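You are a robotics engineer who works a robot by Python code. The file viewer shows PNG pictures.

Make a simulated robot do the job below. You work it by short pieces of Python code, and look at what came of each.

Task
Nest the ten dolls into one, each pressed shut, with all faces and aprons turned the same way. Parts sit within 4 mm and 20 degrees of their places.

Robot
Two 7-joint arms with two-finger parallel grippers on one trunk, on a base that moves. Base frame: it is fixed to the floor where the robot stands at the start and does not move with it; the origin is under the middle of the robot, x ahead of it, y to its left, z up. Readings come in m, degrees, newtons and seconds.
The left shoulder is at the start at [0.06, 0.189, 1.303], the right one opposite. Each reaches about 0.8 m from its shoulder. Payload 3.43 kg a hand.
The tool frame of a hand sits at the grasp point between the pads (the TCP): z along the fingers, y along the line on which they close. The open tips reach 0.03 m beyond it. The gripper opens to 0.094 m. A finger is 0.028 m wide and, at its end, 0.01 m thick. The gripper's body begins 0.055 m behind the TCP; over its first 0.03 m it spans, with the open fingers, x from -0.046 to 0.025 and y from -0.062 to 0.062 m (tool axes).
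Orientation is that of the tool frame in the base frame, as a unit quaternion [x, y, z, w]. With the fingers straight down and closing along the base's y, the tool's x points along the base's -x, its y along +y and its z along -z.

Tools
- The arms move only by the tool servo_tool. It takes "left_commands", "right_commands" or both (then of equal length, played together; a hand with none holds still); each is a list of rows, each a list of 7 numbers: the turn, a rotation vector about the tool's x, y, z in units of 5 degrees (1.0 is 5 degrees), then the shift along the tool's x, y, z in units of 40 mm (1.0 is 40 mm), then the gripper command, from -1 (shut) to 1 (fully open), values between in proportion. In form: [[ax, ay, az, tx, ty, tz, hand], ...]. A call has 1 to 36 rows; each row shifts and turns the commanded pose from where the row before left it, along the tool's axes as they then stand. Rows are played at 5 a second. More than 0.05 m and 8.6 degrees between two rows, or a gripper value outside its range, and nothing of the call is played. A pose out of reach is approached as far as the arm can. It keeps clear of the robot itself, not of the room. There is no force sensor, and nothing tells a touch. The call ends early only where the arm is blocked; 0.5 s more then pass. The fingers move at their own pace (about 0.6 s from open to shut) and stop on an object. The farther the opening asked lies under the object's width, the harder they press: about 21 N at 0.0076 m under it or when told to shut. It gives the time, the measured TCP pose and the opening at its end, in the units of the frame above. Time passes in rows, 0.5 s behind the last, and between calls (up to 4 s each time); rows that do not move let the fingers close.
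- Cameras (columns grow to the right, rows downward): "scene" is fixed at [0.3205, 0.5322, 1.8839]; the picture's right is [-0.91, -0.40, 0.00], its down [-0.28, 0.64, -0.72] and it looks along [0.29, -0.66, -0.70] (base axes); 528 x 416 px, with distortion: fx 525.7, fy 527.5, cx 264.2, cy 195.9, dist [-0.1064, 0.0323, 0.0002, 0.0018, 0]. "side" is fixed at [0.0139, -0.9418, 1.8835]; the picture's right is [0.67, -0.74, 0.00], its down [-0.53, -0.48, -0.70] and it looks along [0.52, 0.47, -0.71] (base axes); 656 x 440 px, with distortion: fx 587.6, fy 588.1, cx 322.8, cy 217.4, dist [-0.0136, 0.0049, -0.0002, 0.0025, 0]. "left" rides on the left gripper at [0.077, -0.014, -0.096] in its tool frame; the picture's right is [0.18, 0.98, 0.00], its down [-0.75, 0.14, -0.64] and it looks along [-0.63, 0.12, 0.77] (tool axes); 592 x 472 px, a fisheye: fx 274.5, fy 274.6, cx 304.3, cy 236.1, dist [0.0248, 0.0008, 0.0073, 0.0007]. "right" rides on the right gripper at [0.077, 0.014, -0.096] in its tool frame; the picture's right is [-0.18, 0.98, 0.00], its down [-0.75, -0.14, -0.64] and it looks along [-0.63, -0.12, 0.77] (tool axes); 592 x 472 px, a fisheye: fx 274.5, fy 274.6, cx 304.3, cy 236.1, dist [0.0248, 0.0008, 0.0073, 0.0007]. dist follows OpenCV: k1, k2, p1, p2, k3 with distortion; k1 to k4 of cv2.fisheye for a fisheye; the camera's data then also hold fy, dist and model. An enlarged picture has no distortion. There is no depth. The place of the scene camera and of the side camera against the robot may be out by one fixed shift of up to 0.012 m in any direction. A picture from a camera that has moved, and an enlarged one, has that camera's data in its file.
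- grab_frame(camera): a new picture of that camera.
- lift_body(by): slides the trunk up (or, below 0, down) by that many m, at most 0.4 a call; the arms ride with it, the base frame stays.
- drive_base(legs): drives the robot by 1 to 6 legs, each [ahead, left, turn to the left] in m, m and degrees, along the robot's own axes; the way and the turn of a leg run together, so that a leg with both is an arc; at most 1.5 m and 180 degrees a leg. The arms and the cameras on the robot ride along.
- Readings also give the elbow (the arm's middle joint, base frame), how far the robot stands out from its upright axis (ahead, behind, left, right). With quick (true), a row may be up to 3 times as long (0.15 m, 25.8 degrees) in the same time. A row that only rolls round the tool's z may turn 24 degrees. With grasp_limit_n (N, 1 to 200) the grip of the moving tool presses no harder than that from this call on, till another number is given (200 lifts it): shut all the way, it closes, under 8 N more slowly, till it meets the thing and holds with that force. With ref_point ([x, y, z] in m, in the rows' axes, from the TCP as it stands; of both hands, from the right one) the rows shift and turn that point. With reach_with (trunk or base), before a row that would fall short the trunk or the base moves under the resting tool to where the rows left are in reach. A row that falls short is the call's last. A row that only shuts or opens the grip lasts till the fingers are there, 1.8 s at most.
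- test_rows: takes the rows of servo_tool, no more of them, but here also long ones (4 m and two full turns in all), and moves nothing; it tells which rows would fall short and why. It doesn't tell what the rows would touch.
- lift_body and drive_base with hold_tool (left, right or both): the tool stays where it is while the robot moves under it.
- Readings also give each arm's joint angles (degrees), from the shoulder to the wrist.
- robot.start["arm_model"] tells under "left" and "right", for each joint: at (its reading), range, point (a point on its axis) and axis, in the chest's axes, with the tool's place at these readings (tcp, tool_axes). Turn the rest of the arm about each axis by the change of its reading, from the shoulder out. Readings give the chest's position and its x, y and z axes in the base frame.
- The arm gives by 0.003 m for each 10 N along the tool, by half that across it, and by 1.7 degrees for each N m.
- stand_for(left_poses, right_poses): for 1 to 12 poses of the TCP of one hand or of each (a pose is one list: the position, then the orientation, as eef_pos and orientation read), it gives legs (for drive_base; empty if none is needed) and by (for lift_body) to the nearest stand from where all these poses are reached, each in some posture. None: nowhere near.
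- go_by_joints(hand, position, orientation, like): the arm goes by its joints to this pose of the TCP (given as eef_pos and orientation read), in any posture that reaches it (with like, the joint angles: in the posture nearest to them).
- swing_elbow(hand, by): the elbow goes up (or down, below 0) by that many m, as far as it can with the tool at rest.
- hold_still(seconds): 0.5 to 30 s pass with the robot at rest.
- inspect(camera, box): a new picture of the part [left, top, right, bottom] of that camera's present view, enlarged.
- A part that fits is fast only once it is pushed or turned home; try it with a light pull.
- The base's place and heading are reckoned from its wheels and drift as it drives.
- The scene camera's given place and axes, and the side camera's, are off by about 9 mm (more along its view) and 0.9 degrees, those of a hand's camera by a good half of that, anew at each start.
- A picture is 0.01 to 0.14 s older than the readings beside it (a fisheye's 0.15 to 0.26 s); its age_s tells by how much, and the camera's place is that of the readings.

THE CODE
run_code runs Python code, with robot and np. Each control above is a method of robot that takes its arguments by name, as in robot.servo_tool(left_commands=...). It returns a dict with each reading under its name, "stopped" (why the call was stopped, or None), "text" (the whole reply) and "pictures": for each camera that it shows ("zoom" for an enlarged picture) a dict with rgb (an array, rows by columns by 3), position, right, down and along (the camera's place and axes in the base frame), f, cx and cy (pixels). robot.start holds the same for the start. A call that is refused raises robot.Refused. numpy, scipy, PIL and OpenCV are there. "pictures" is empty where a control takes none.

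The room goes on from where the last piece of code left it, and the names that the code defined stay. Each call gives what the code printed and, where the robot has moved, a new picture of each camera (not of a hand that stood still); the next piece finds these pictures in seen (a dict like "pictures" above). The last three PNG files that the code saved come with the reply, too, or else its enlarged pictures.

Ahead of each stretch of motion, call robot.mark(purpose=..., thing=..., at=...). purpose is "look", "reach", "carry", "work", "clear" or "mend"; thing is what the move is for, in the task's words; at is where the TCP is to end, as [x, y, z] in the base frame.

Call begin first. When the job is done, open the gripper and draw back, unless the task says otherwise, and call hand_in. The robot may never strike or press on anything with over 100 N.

Request:
begin()

```text
The code runs in /workdir/runs/start0.
time: 0.0
left_eef_pos: [0.3492, -0.0292, 1.1349]
left_orientation: [0.0, 1.0, 0.0, -0.001]
left_opening: 0.0939
left_joint angles: [-36.8, 26.1, 9.2, 113.4, 0.0, 31.3, 36.8]
left_elbow: [0.2133, 0.0716, 1.5542]
right_eef_pos: [0.28, -0.3864, 1.0968]
right_orientation: [0.0, 1.0, 0.001, -0.001]
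right_opening: 0.094
right_joint angles: [42.0, 15.5, 27.4, 118.7, 0.0, 18.3, -42.0]
right_elbow: [0.1919, -0.3066, 1.55]
trunk travel left (down, up): [-0.875, 0.115]
robot x, y, heading: [-0.003, -0.0026, 0.0]
stands out: [0.404, 0.23, 0.279, 0.449]
chest position: [0.0013, -0.0017, 1.3027]
chest axes: [[1.0, 0.0, -0.0011], [0.0, 1.0, 0.0013], [0.0011, -0.0013, 1.0]]
at 0 s; pictures: scene, right, left, side
```

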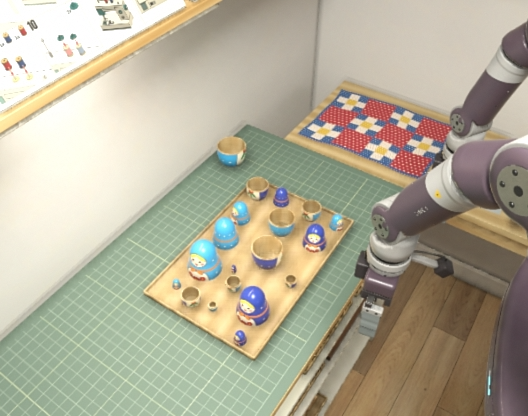

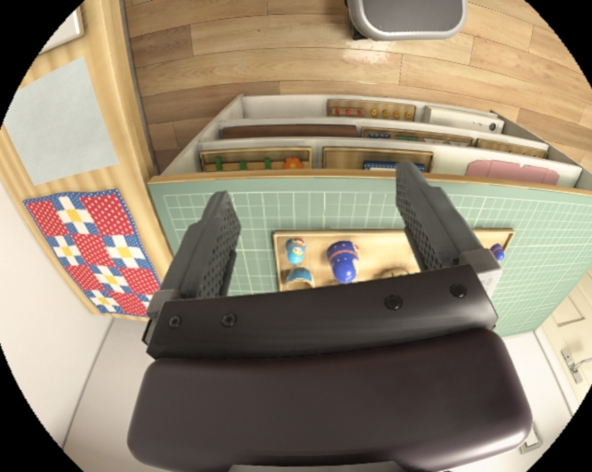

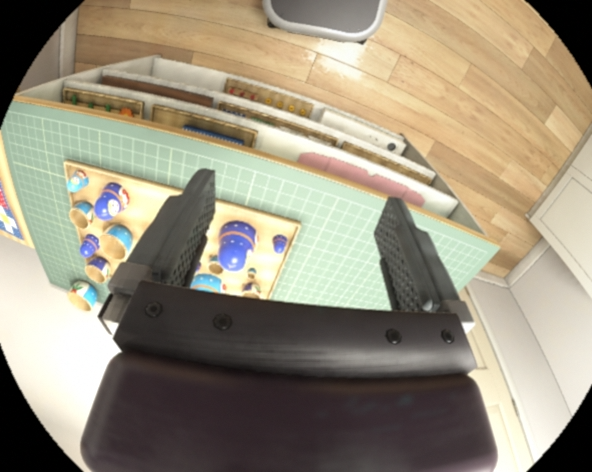

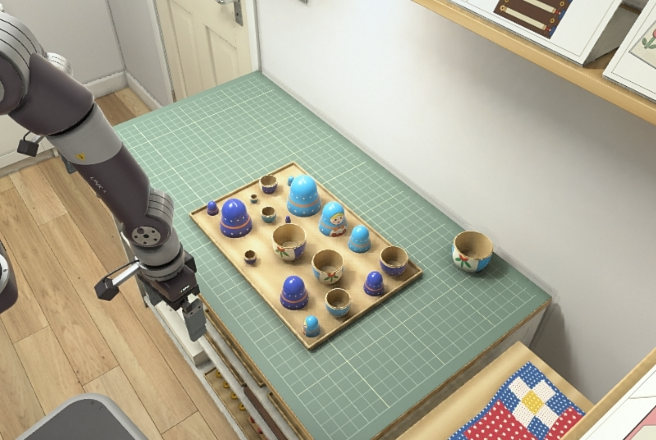

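```python
import numpy as np, cv2
from PIL import Image
print(robot.start.keys())
for k,v in robot.start['pictures'].items():
    print(k,{a:(b if a!='rgb' else b.shape) for a,b in v.items()})
print(robot.start['arm_model'])
r1=robot.inspect(camera='scene',box=[135,125,365,365])
r2=robot.inspect(camera='side',box=[180,150,510,360])
print(r1['text'],r2['text'])
for r in (r1,r2):
    print({a:(b if a!='rgb' else b.shape) for a,b in r['pictures']['zoom'].items()})
```

```text
dict_keys(['stopped', 'text', 'time', 'left_eef_pos', 'left_orientation', 'left_opening', 'left_joint angles', 'left_elbow', 'right_eef_pos', 'right_orientation', 'right_opening', 'right_joint angles', 'right_elbow', 'trunk travel left (down, up)', 'robot x, y, heading', 'stands out', 'chest position', 'chest axes', 'pictures', 'arm_model'])
scene {'position': array([0.3205, 0.5322, 1.8839]), 'right': array([-0.9149, -0.4037,  0.    ]), 'down': array([-0.2808,  0.6364, -0.7185]), 'along': array([ 0.29  , -0.6573, -0.6956]), 'f': 525.7, 'cx': 264.2, 'cy': 195.9, 'fy': 527.5, 'dist': array([-0.1064,  0.0323,  0.0002,  0.0018,  0.    ]), 'model': 'radial', 'age_s': 0.093, 'rgb': (416, 528, 3)}
right {'position': array([ 0.2027, -0.3743,  1.1933]), 'right': array([0.1843, 0.9828, 0.0011]), 'down': array([ 0.7538, -0.142 ,  0.6416]), 'along': array([ 0.6307, -0.1175, -0.7671]), 'f': 274.5, 'cx': 304.3, 'cy': 236.1, 'fy': 274.6, 'dist': array([0.0248, 0.0008, 0.0073, 0.0007]), 'model': 'fisheye', 'age_s': 0.192, 'rgb': (472, 592, 3)}
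left {'position': array([ 0.2741, -0.0441,  1.2323]), 'right': array([-0.1843,  0.9828,  0.0016]), 'down': array([0.7551, 0.1405, 0.6403]), 'along': array([ 0.6291,  0.1192, -0.7681]), 'f': 274.5, 'cx': 304.3, 'cy': 236.1, 'fy': 274.6, 'dist': array([0.0248, 0.0008, 0.0073, 0.0007]), 'model': 'fisheye', 'age_s': 0.19, 'rgb': (472, 592, 3)}
side {'position': array([ 0.0139, -0.9418,  1.8835]), 'right': array([ 0.668 , -0.7442,  0.    ]), 'down': array([-0.5307, -0.4764, -0.701 ]), 'along': array([ 0.5216,  0.4682, -0.7132]), 'f': 587.6, 'cx': 322.8, 'cy': 217.4, 'fy': 588.1, 'dist': array([-0.0136,  0.0049, -0.0002,  0.0025,  0.    ]), 'model': 'radial', 'age_s': 0.048, 'rgb': (440, 656, 3)}
{'left': {'at': [-36.85, 26.11, 9.23, 113.38, 0.01, 31.27, 36.83], 'range': [[-129.0, 129.0], [-18.0, 155.0], [-26.0, 95.0], [2.0, 147.0], [-164.0, 164.0], [-115.0, 55.0], [-172.0, 172.0]], 'point': [[0.0587, 0.1903, -0.0998], [0.0586, 0.1905, 0.0002], [0.1144, 0.1487, 0.1429], [0.2104, 0.0768, 0.2525], [0.2701, 0.032, 0.1967], [0.3467, -0.0254, 0.0396], [0.3468, -0.0255, -0.0304]], 'axis': [[-0.0011, 0.0013, 1.0], [0.5997, 0.8002, -0.0004], [0.5997, 0.8002, -0.0004], [0.5997, 0.8002, -0.0004], [-0.4164, 0.3125, 0.8538], [0.5995, 0.8003, -0.0005], [-0.0012, 0.0015, 1.0]], 'slides': [False, False, False, False, False, False, False], 'tcp': [0.347, -0.0257, -0.1654], 'tool_axes': [[-1.0, 0.0001, -0.0012], [0.0001, 1.0, -0.0015], [0.0012, -0.0015, -1.0]]}, 'right': {'at': [42.02, 15.54, 27.4, 118.72, -0.04, 18.33, -41.99], 'range': [[-129.0, 129.0], [-18.0, 155.0], [-26.0, 95.0], [2.0, 147.0], [-164.0, 164.0], [-115.0, 55.0], [-172.0, 172.0]], 'point': [[0.0587, -0.1873, -0.0993], [0.0586, -0.1872, 0.0007], [0.09, -0.2155, 0.1537], [0.1892, -0.3047, 0.2466], [0.2339, -0.3451, 0.1754], [0.2771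, -0.3841, 0.0009], [0.2772, -0.3842, -0.0691]], 'axis': [[0.0011, -0.0013, -1.0], [0.6694, 0.7429, -0.0002], [0.6694, 0.7429, -0.0002], [0.6694, 0.7429, -0.0002], [0.2349, -0.2119, -0.9487], [0.6689, 0.7433, -0.0004], [0.0011, -0.0015, -1.0]], 'slides': [False, False, False, False, False, False, False], 'tcp': [0.2773, -0.3844, -0.2041], 'tool_axes': [[-1.0, -0.0001, -0.0011], [-0.0001, 1.0, -0.0015], [0.0011, -0.0015, -1.0]]}}
1.72 times; it has an f, cx and cy of its own 1.98 times; it has an f, cx and cy of its own
{'position': array([0.3205, 0.5322, 1.8839]), 'right': array([-0.9149, -0.4037,  0.    ]), 'down': array([-0.2808,  0.6364, -0.7185]), 'along': array([ 0.29  , -0.6573, -0.6956]), 'f': 905.7, 'cx': 289.4, 'cy': 122.8, 'age_s': 0.093, 'rgb': (419, 528, 3)}
{'position': array([ 0.0139, -0.9418,  1.8835]), 'right': array([ 0.668 , -0.7442,  0.    ]), 'down': array([-0.5307, -0.4764, -0.701 ]), 'along': array([ 0.5216,  0.4682, -0.7132]), 'f': 1166.2, 'cx': 284.6, 'cy': 146.9, 'age_s': 0.048, 'rgb': (444, 656, 3)}
at 0 s; pictures: 002_zoom.png, 003_zoom.png
```

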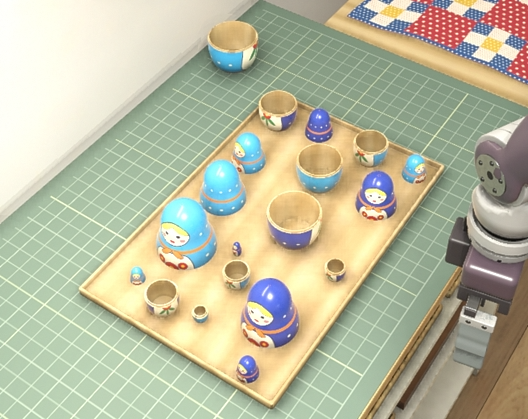

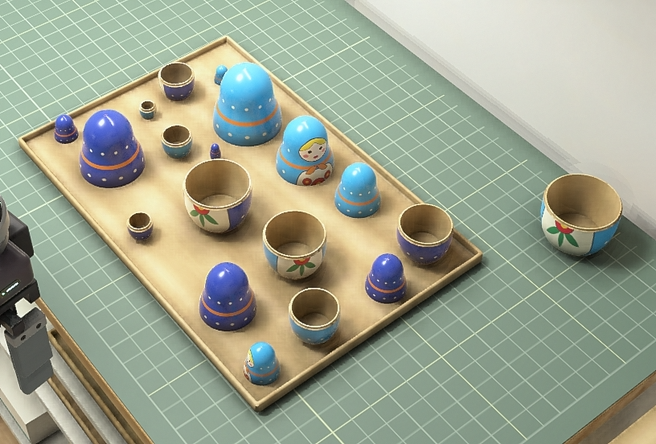

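```python
import os,pickle
Z={}
def zoom(name,cam,box,save=False,scale=1):
    r=robot.inspect(camera=cam,box=[int(b) for b in box])
    p=r['pictures']['zoom']; Z[name]=p
    return p
def savepic(name,img,scale=1):
    if scale!=1: img=cv2.resize(img,None,fx=scale,fy=scale,interpolation=cv2.INTER_CUBIC)
    Image.fromarray(img).save(name+'.png')
zoom('side_a','side',[195,160,325,250])
zoom('side_b','side',[235,205,365,295])
zoom('side_c','side',[270,260,400,350])
zoom('side_d','side',[330,210,500,320])
for n in ['side_a','side_b','side_c']:
    savepic(n,Z[n]['rgb'],1.5)
    print(n,Z[n]['f'],Z[n]['cx'],Z[n]['cy'],Z[n]['rgb'].shape)
```

```text
side_a 2896.5 638.2 283.0 (444, 656, 3)
side_b 2896.5 440.7 61.1 (444, 656, 3)
side_c 2893.9 268.4 -209.7 (444, 656, 3)
at 0 s; pictures: side_a.png, side_b.png, side_c.png
```

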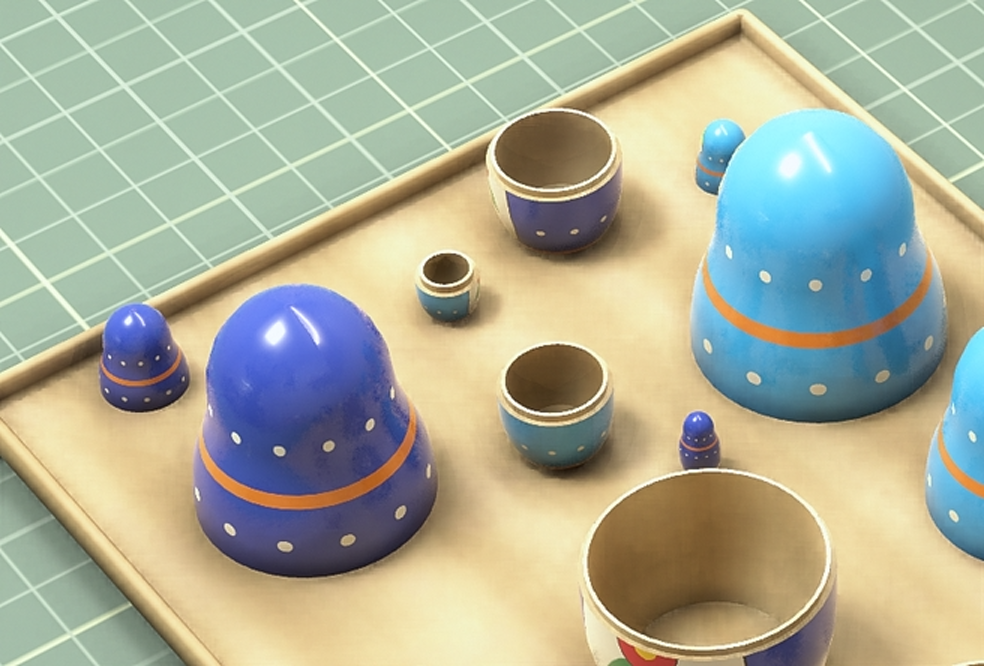

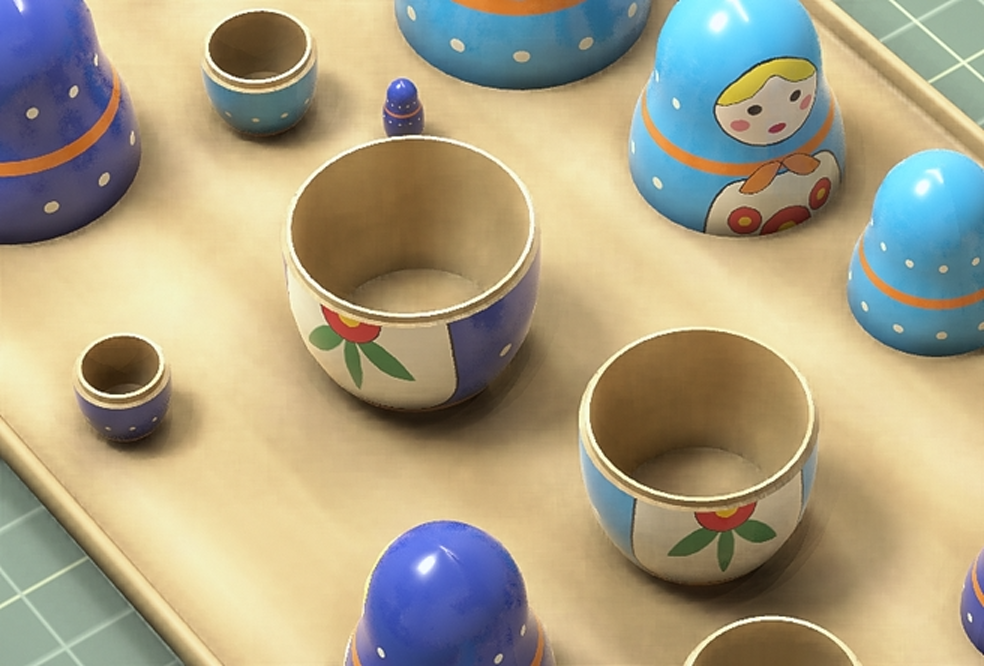

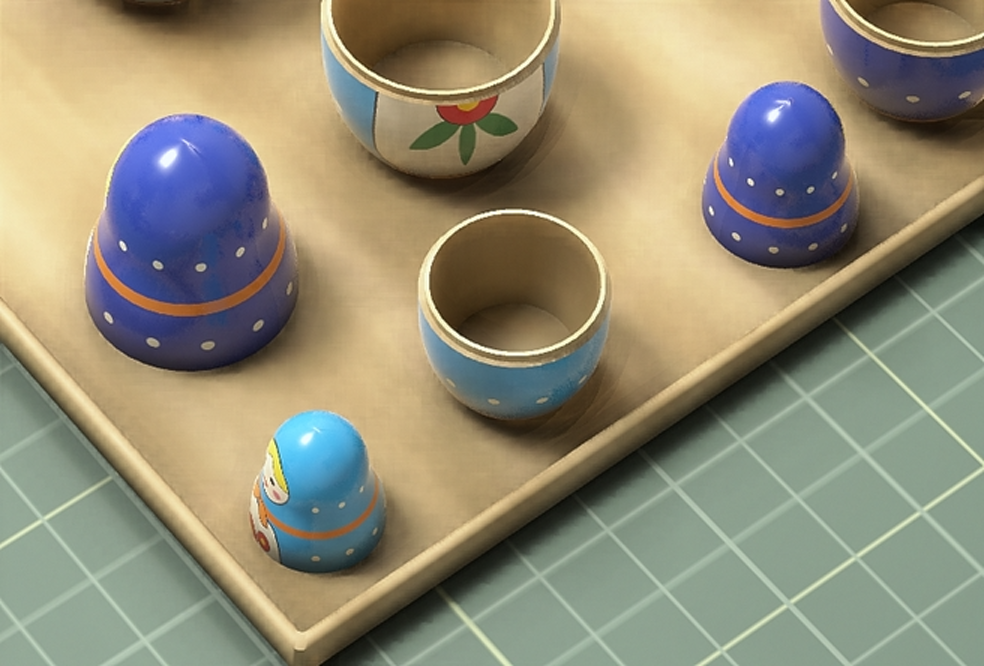

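```python
zoom('sc_a','scene',[160,235,275,325])
zoom('sc_b','scene',[205,265,320,355])
zoom('sc_c','scene',[240,170,355,260])
zoom('sc_d','scene',[195,130,310,220])
zoom('sc_e','scene',[185,195,300,285])
for n in ['sc_a','sc_b','sc_c']:
    savepic(n,Z[n]['rgb'],1.8)
    print(n,Z[n]['f'],Z[n]['cx'],Z[n]['cy'],Z[n]['rgb'].shape)
```

```text
sc_a 2388.6 479.0 -175.0 (419, 528, 3)
sc_b 2386.8 272.4 -311.6 (419, 528, 3)
sc_c 2407.1 110.8 121.7 (419, 528, 3)
at 0 s; pictures: sc_a.png, sc_b.png, sc_c.png
```

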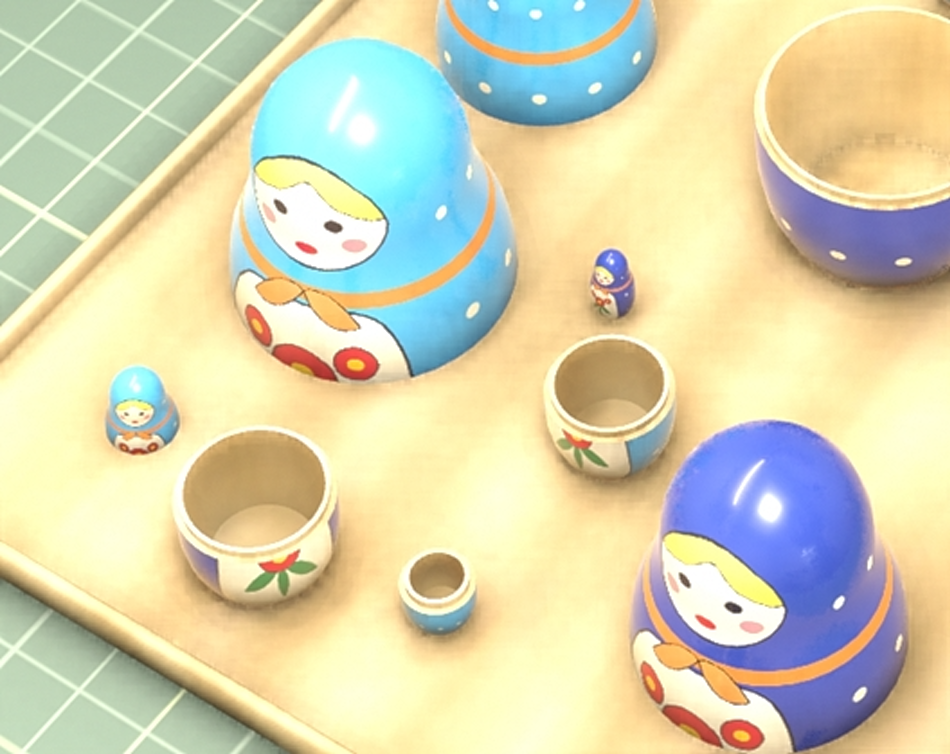

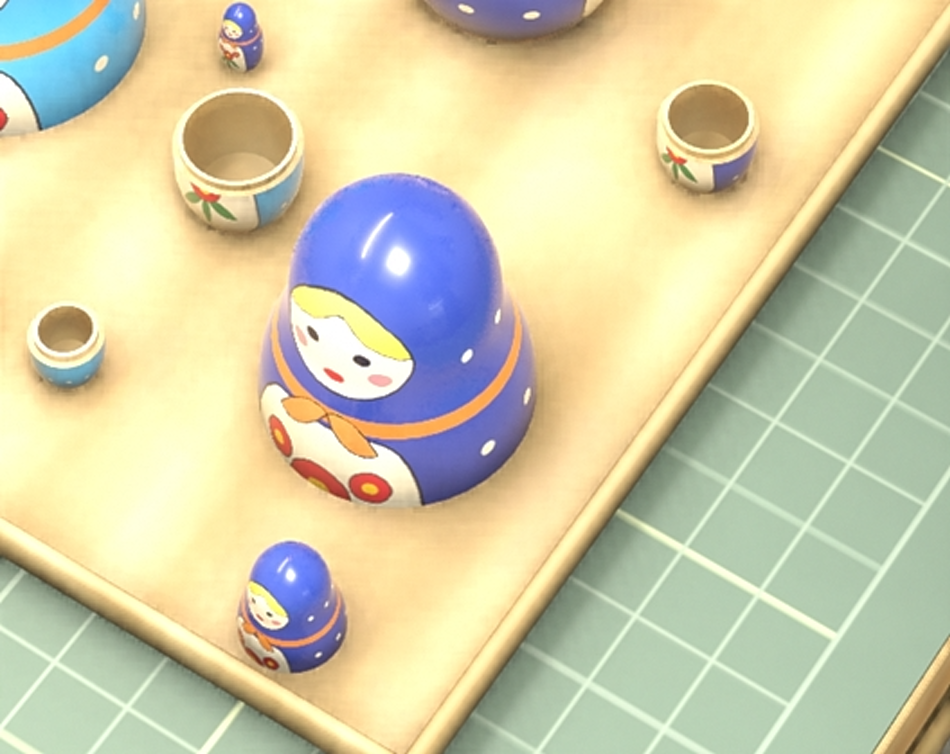

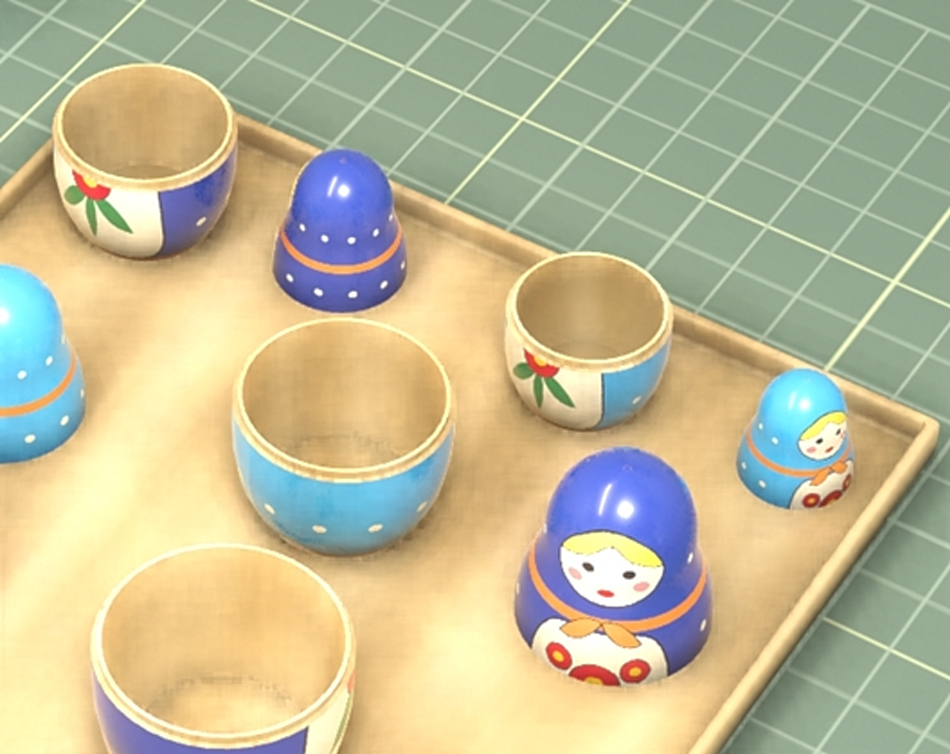

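```python
for n in ['sc_d','sc_e']:
    savepic(n,Z[n]['rgb'],1.8)
savepic('side_d',Z['side_d']['rgb'],1.5)
```

```text
at 0 s; pictures: sc_d.png, sc_e.png, side_d.png
```

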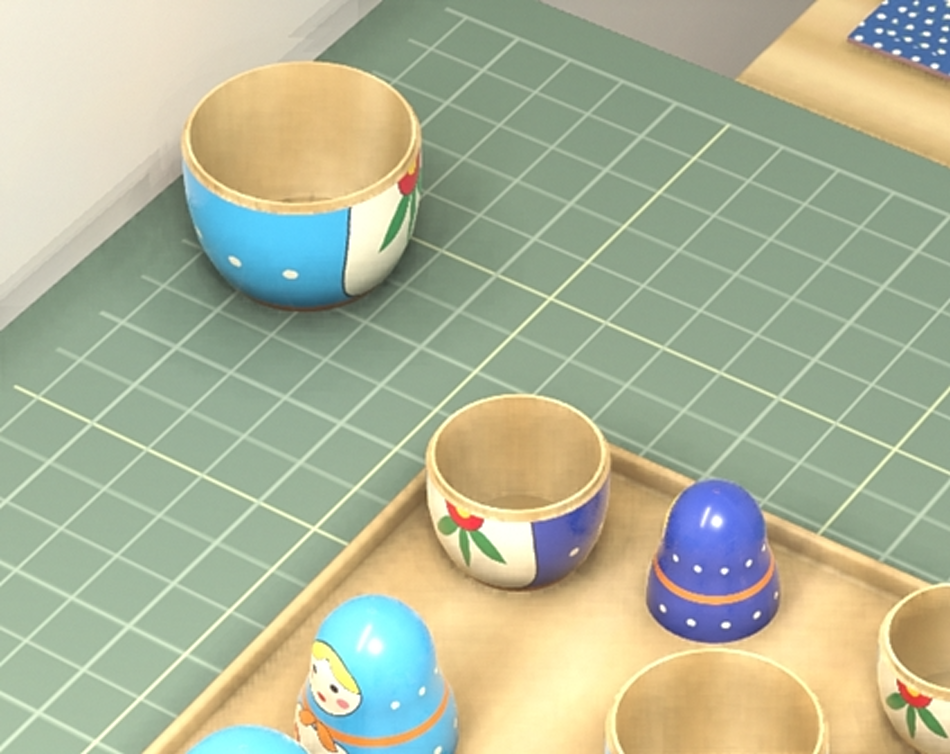

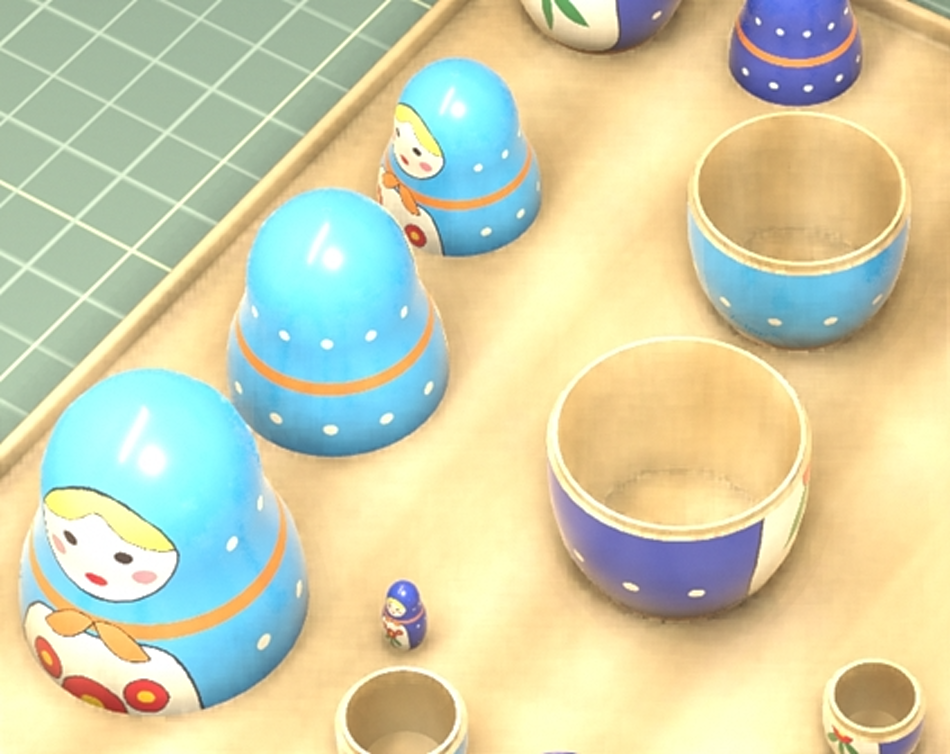

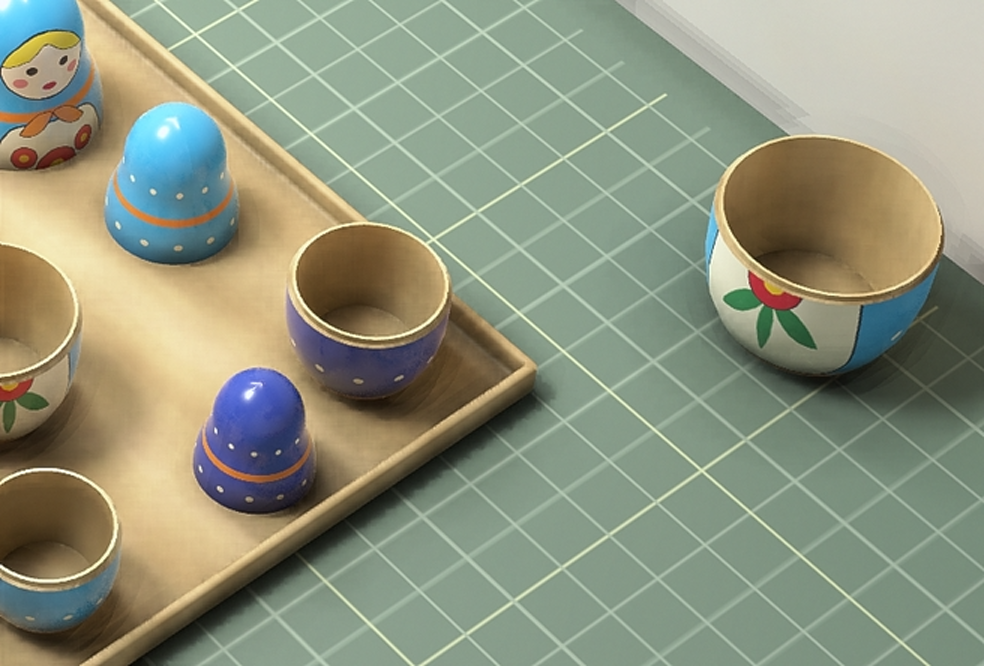

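```python
from scipy.spatial.transform import Rotation as Rot
from scipy.optimize import least_squares
S0=robot.start['pictures']
def camR(p):
    R=np.array([p['right'],p['down'],p['along']],float)
    u,s,vt=np.linalg.svd(R); return u@vt
def unproj(p,uv):
    uv=np.atleast_2d(np.array(uv,float))
    K=np.array([[p['f'],0,p['cx']],[0,p.get('fy',p['f']),p['cy']],[0,0,1]])
    m=p.get('model')
    if m=='fisheye': n=cv2.fisheye.undistortPoints(uv[:,None],K,np.array(p['dist'],float))[:,0]
    elif m=='radial': n=cv2.undistortPoints(uv[:,None],K,np.array(p['dist'],float))[:,0]
    else: n=(uv-[p['cx'],p['cy']])/p['f']
    return np.c_[n,np.ones(len(n))]
def ray(p,uv):
    d=unproj(p,uv)@camR(p); d/=np.linalg.norm(d,axis=1)[:,None]
    return np.array(p['position']),d[0]
def tri(rays):
    A=np.zeros((3,3));b=np.zeros(3)
    for o,d in rays:
        M=np.eye(3)-np.outer(d,d);A+=M;b+=M@o
    x=np.linalg.solve(A,b)
    return x,[np.linalg.norm(np.cross(x-o,d)) for o,d in rays]
sc,sd=S0['scene'],S0['side']
pts={'tray_far_left':((145,291),(295,163)),'tray_near_left':((254,357),(190,213)),'tray_near_right':((353,221),(310,346)),'tray_far_right':((254,179),(423,271)),
'B0':((231,146),(473,245)),'B1':((267,247),(289,237)),'B2':((282,217),(328,261)),'B3':((257,185),(394,257)),'B4':((311,207),(338,299)),'B5':((191,294),(268,181)),'B6':((233,280),(268,212)),'B7':((291,279),(250,255)),'B8':((213,304),(254,197)),'S9':((234,269),(288,220)),
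'table_far_right':((247,124),(551,298))}
for k,(a,b) in pts.items():
    x,e=tri([ray(sc,a),ray(sd,b)]);print(k,x.round(4),np.round(e,4))
# shelf edge planes
def plane(p,a,b):
    o,d1=ray(p,a);_,d2=ray(p,b);n=np.cross(d1,d2);n/=np.linalg.norm(n);return n,n@o
n1,c1=plane(sc,(0,134),(218,5));n2,c2=plane(sd,(415,3),(656,122))
for y in (-0.5,0,0.3):
    print('shelf lower front edge',np.linalg.solve(np.array([n1,n2,[0,1,0]]),[c1,c2,y]))
zoom('sc_full','scene',[0,0,528,416]);zoom('sd_full','side',[0,0,656,440])
savepic('a',sc['rgb'],2);savepic('b',sd['rgb'],2)
```

```text
tray_far_left [ 0.897  -0.0449  0.8216] [0.0001 0.0001]
tray_near_left [0.5733 0.0119 0.8294] [0.0019 0.0019]
tray_near_right [ 0.4948 -0.4767  0.8234] [0.0026 0.0026]
tray_far_right [ 0.8228 -0.5318  0.8147] [0.0012 0.0012]
B0 [ 0.9279 -0.592   0.8636] [0.0014 0.0014]
B1 [ 0.6592 -0.2591  0.8686] [0.0034 0.0034]
B2 [ 0.6665 -0.3742  0.8652] [0.0025 0.0025]
B3 [ 0.7848 -0.4728  0.8533] [0.0024 0.0024]
B4 [ 0.6111 -0.4538  0.8508] [0.0039 0.0039]
B5 [ 0.7744 -0.0668  0.8506] [0.0013 0.0013]
B6 [ 0.6996 -0.146   0.8468] [0.0041 0.0041]
B7 [ 0.5744 -0.2118  0.8397] [0.0028 0.0028]
B8 [ 0.7184 -0.0715  0.8358] [0.0019 0.0019]
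S9 [ 0.7217 -0.1906  0.8292] [0.0015 0.0015]
table_far_right [ 0.9659 -0.7894  0.801 ] [0.0037 0.0037]
shelf lower front edge [ 0.58948048 -0.5         1.56949203]
shelf lower front edge [0.85471211 0.         1.4534375 ]
shelf lower front edge [1.01385109 0.3        1.38380478]
at 0 s; pictures: a.png, b.png
```

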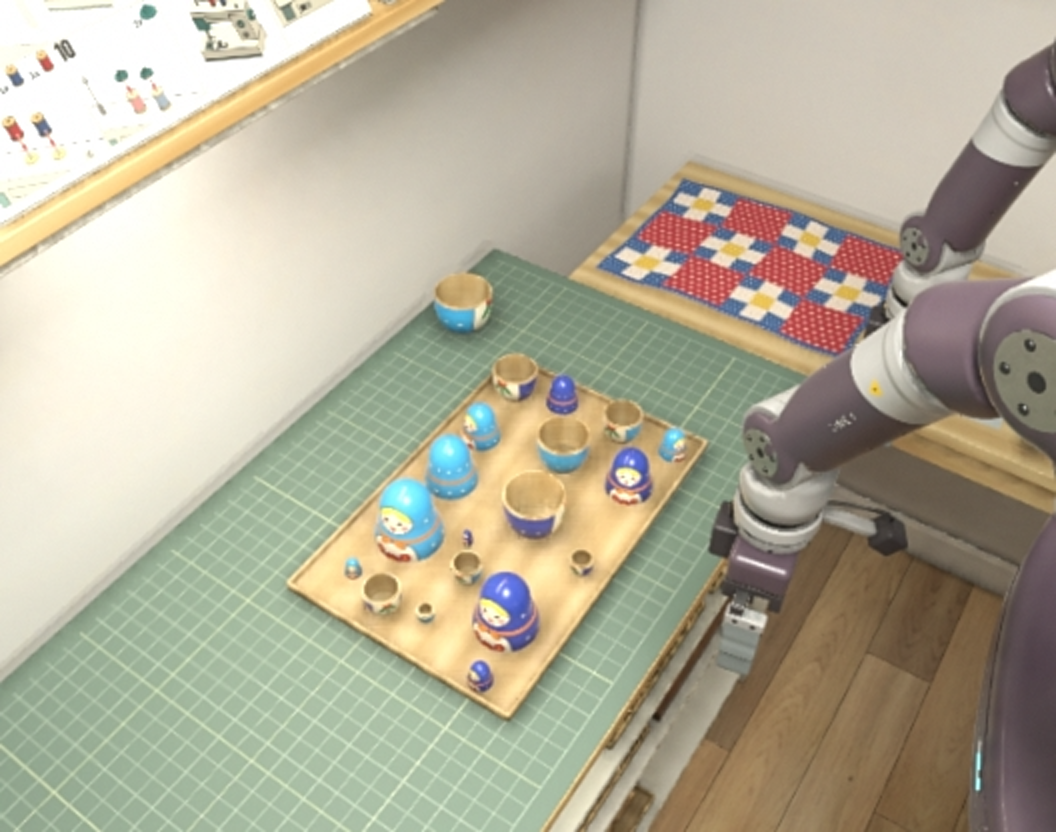

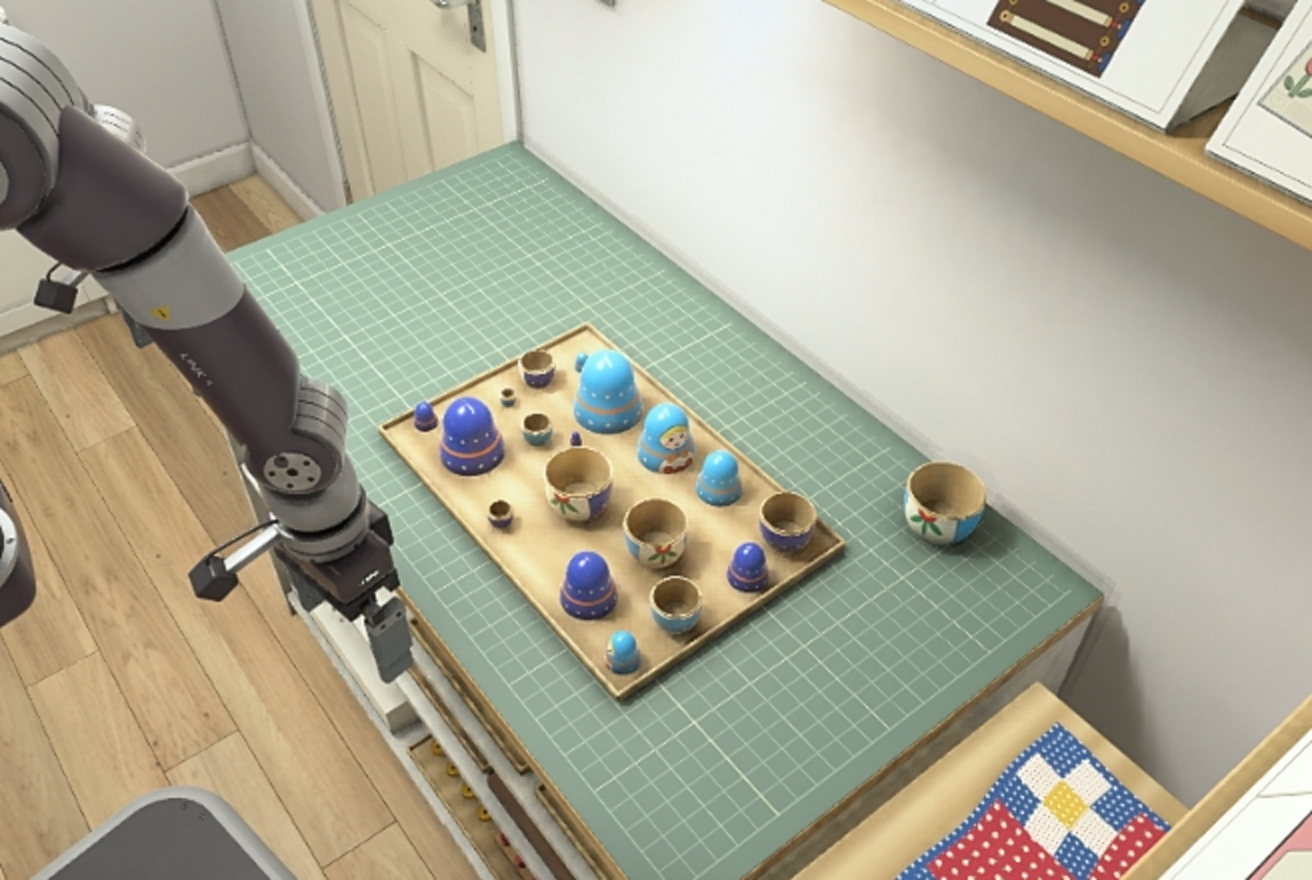

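```python
def proj_cam(p,Xc):
    m=p.get('model'); fx=p['f']; fy=p.get('fy',fx)
    if m=='fisheye':
        r=np.hypot(Xc[...,0],Xc[...,1]); th=np.arctan2(r,Xc[...,2]); k=p['dist']
        thd=th*(1+k[0]*th**2+k[1]*th**4+k[2]*th**6+k[3]*th**8)
        s=thd/np.maximum(r,1e-12); x=Xc[...,0]*s;y=Xc[...,1]*s
    else:
        x=Xc[...,0]/Xc[...,2];y=Xc[...,1]/Xc[...,2]
        if m=='radial':
            k1,k2,p1,p2,k3=p['dist'];r2=x*x+y*y;g=1+k1*r2+k2*r2**2+k3*r2**3
            x,y=x*g+2*p1*x*y+p2*(r2+2*x*x),y*g+p1*(r2+2*y*y)+2*p2*x*y
    return np.stack([fx*x+p['cx'],fy*y+p['cy']],-1)
def proj(p,X,pose=None):
    if pose is None: R,o=camR(p),np.array(p['position'])
    else: R,o=pose
    return proj_cam(p,(np.asarray(X)-o)@R.T)
def rect(p,z=0.80,pose=None,x0=0.35,x1=1.15,y0=-0.85,y1=0.45,res=0.001):
    xs=np.arange(x1,x0,-res);ys=np.arange(y1,y0,-res)
    X=np.stack(np.broadcast_arrays(xs[:,None],ys[None,:],z),-1)
    uv=proj(p,X,pose).astype(np.float32)
    return cv2.remap(p['rgb'],uv[...,0],uv[...,1],cv2.INTER_CUBIC)
savepic('a',rect(sc));savepic('b',rect(sd));savepic('c',rect(S0['right']))
```

```text
at 0 s; pictures: a.png, b.png, c.png
```

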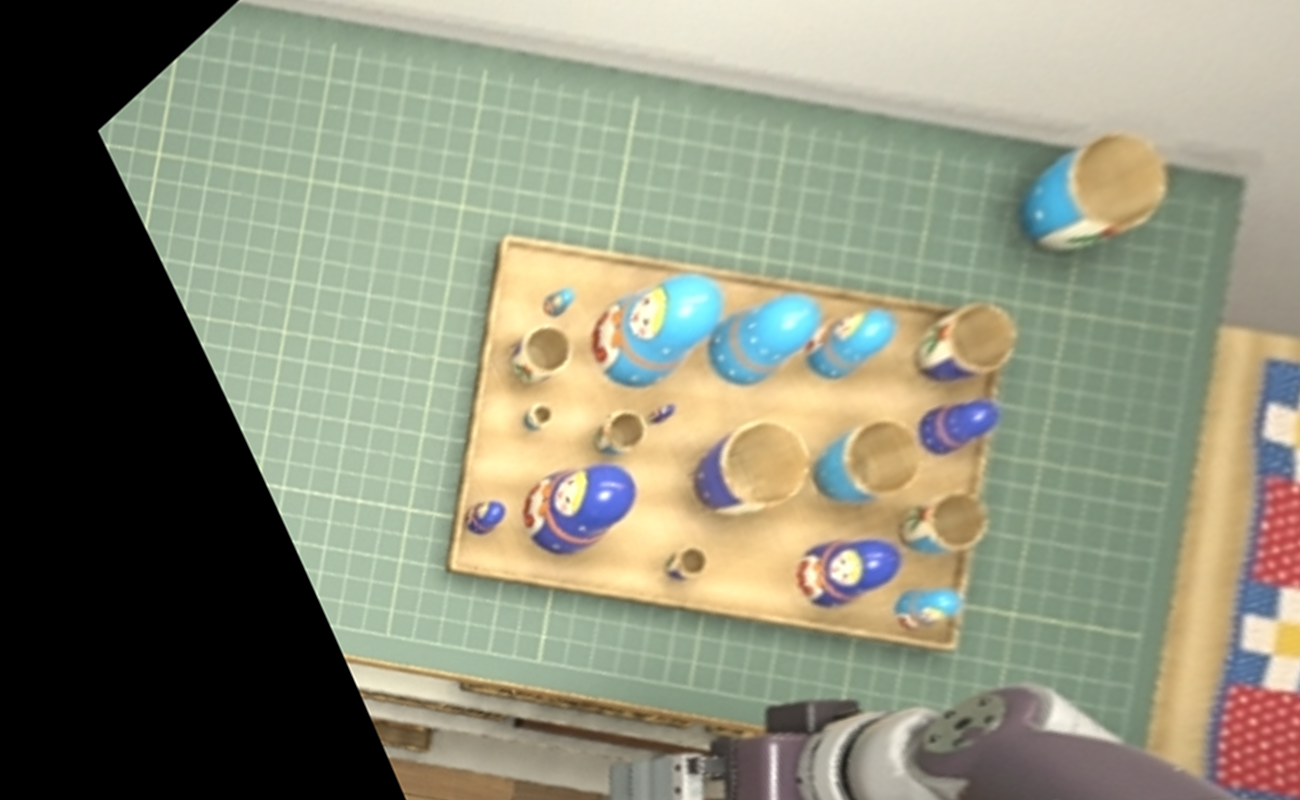

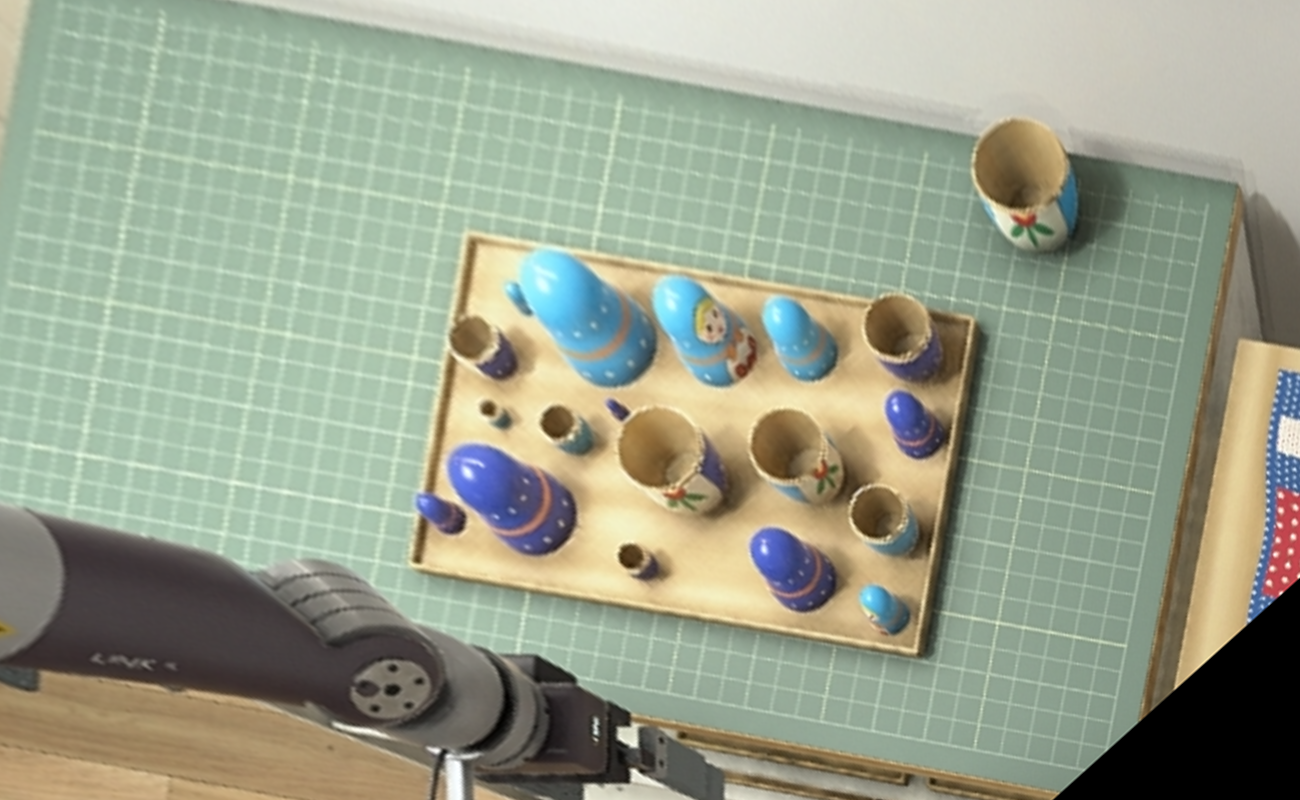

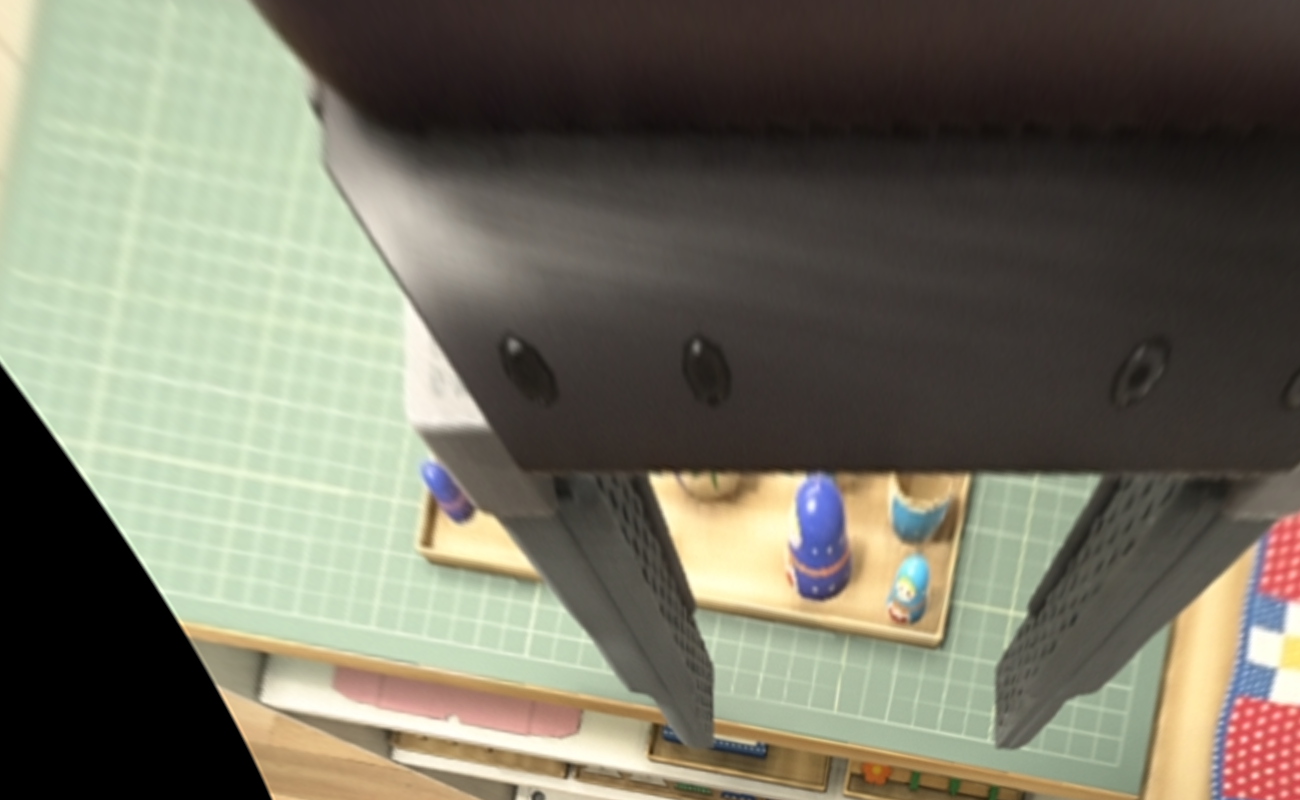

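```python
from scipy.ndimage import map_coordinates, gaussian_filter
def tiles(cam,boxes):
    return [robot.inspect(camera=cam,box=list(b))['pictures']['zoom'] for b in boxes]
T_sc=tiles('scene',[(x,y,x+176,y+139) for x in (0,140,240) for y in (110,200,277) if not(x==0 and y==110)])
T_sd=tiles('side',[(x,y,x+218,y+146) for x,y in [(120,70),(230,100),(150,190),(340,180),(260,290),(360,270)]])
# mat frame: origin at major crossing, u away from robot, v left, w up. Pose = (R,o) in mat frame
def Rz(a):
    a=np.radians(a);return np.array([[np.cos(a),-np.sin(a),0],[np.sin(a),np.cos(a),0],[0,0,1]])
def to_mat(pose,M):  # M=(Rm,om) mat in base
    R,o=pose;Rm,om=M
    return R@Rm,Rm.T@(o-om)
def pert(pose,d):
    R,o=pose;return Rot.from_rotvec(d[:3]).as_matrix()@R,o+d[3:6]
def back(p,uv,pose,z=0):
    R,o=pose;d=unproj(p,uv)@R;t=(z-o[2])/d[:,2];return o+d*t[:,None]
G=0.025
def matmask(rgb):
    f=cv2.GaussianBlur(rgb,(0,0),1).astype(float)
    r,g,b=f[...,0],f[...,1],f[...,2]
    return ((g>r+4)&(g>b+4)&(g>70)&(g-b<70)&(g-r<70))
def grid_obs(p,pose,gx,gy,search=0.008,ir=(-17,5),jr=(-24,24),mask=None):
    img=gaussian_filter(p['rgb'].astype(float).sum(2)/3,0.8);H,W=img.shape
    mk=matmask(p['rgb']).astype(float) if mask is None else mask
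    ts=np.linspace(-search,search,41);out=[]
    I,J=np.meshgrid(np.arange(*ir),np.arange(*jr),indexing='ij');I=I.ravel();J=J.ravel()
    for ax in (0,1):
      for fr in (0.35,0.65):
        c=np.c_[I*gx,J*gy,0*I].astype(float); c[:,1-ax]+=fr*(gy if ax==0 else gx)
        idx=I if ax==0 else J
        R,o=pose;zc=((c-o)@R.T)[:,2]
        uv=proj(p,c,pose);ok=(zc>0.02)&(uv[:,0]>8)&(uv[:,0]<W-8)&(uv[:,1]>8)&(uv[:,1]<H-8)
        c=c[ok];idx=idx[ok]
        if len(c)==0: continue
        e=np.zeros(3);e[ax]=1;e2=np.zeros(3);e2[1-ax]=1
        P=c[:,None,None,:]+ts[None,:,None,None]*e+np.linspace(-.003,.003,7)[None,None,:,None]*e2
        uv=proj(p,P,pose)
        v=map_coordinates(img,[uv[...,1],uv[...,0]],order=1,cval=-1000).mean(2)
        m=map_coordinates(mk,[uv[...,1],uv[...,0]],order=1,cval=0).mean((1,2))
        for k in range(len(c)):
            if m[k]<0.8 or v[k].min()<0: continue
            w=v[k]-np.linspace(v[k,:3].mean(),v[k,-3:].mean(),41)
            a=w.argmax()
            if a<4 or a>36 or w[a]<6 or w.min()<-0.4*w[a]: continue
            ww=np.clip(w-0.4*w[a],0,None)
            l=a;h=a
            while l>0 and ww[l-1]>0:l-=1
            while h<40 and ww[h+1]>0:h+=1
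            if ww.sum()>1.05*ww[l:h+1].sum():continue
            t=(ww*ts)[l:h+1].sum()/ww[l:h+1].sum()
            out.append((ax,idx[k],*(unproj(p,proj(p,c[k]+t*e,pose))[0,:2])))
    return np.array(out).reshape(-1,4)
def grid_res(obs,pose,gx,gy):
    R,o=pose;d=np.c_[obs[:,2:4],np.ones(len(obs))]@R;X=o+d*(-o[2]/d[:,2])[:,None]
    return np.where(obs[:,0]==0,X[:,0]-obs[:,1]*gx,X[:,1]-obs[:,1]*gy)
def r2b(px,py):return np.array([1.15-py*.001,0.45-px*.001,0.80])
def pnp(p,pts):
    uv=np.array([proj(p,r2b(*a)) for a,b in pts]);n=unproj(p,uv)[:,:2]
    X=np.array([[b[0]*G,b[1]*G,0] for a,b in pts],float)
    ok,rv,tv=cv2.solvePnP(X,n.copy(),np.eye(3),None,flags=cv2.SOLVEPNP_IPPE)
    R=cv2.Rodrigues(rv)[0];return R,(-R.T@tv).ravel()
pose_sd=pnp(sd,[((600,222),(0,0)),((296,174),(0,12)),((905,268),(0,-12)),((1001,598),(-12,-18)),((251,476),(-12,12))])
pose_sc=pnp(sc,[((617,220),(0,0)),((315,177),(0,12)),((1020,615),(-15,-18)),((546,546+60),(-15,0)),((272,477),(-12,12))])
print(pose_sd[1],pose_sc[1])
def rectm(p,pose,u0=-0.48,u1=0.2,v0=-0.68,v1=0.62,res=0.001,z=0):
    xs=np.arange(u1,u0,-res);ys=np.arange(v1,v0,-res)
    X=np.stack(np.broadcast_arrays(xs[:,None],ys[None,:],z),-1)
    uv=proj(p,X,pose).astype(np.float32)
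    return cv2.remap(p['rgb'],uv[...,0],uv[...,1],cv2.INTER_CUBIC)
M0=(Rz(-8.7),np.array([0.925,-0.158,0.81]))
def mosaic(T,pose):
    out=None
    for t in T:
        a=rectm(t,pose)
        if out is None: out=a
        else:
            m=cv2.erode((a.sum(2)>0).astype(np.uint8),np.ones((5,5)))>0;out[m]=a[m]
    return out
savepic('a',mosaic(T_sc,to_mat((camR(sc),sc['position']),M0)));savepic('b',mosaic(T_sd,to_mat((camR(sd),sd['position']),M0)))
```

```text
[-0.75715386 -0.91869421  1.04107981] [-0.58287766  0.56727815  1.17423067]
at 0 s; pictures: a.png, b.png
```

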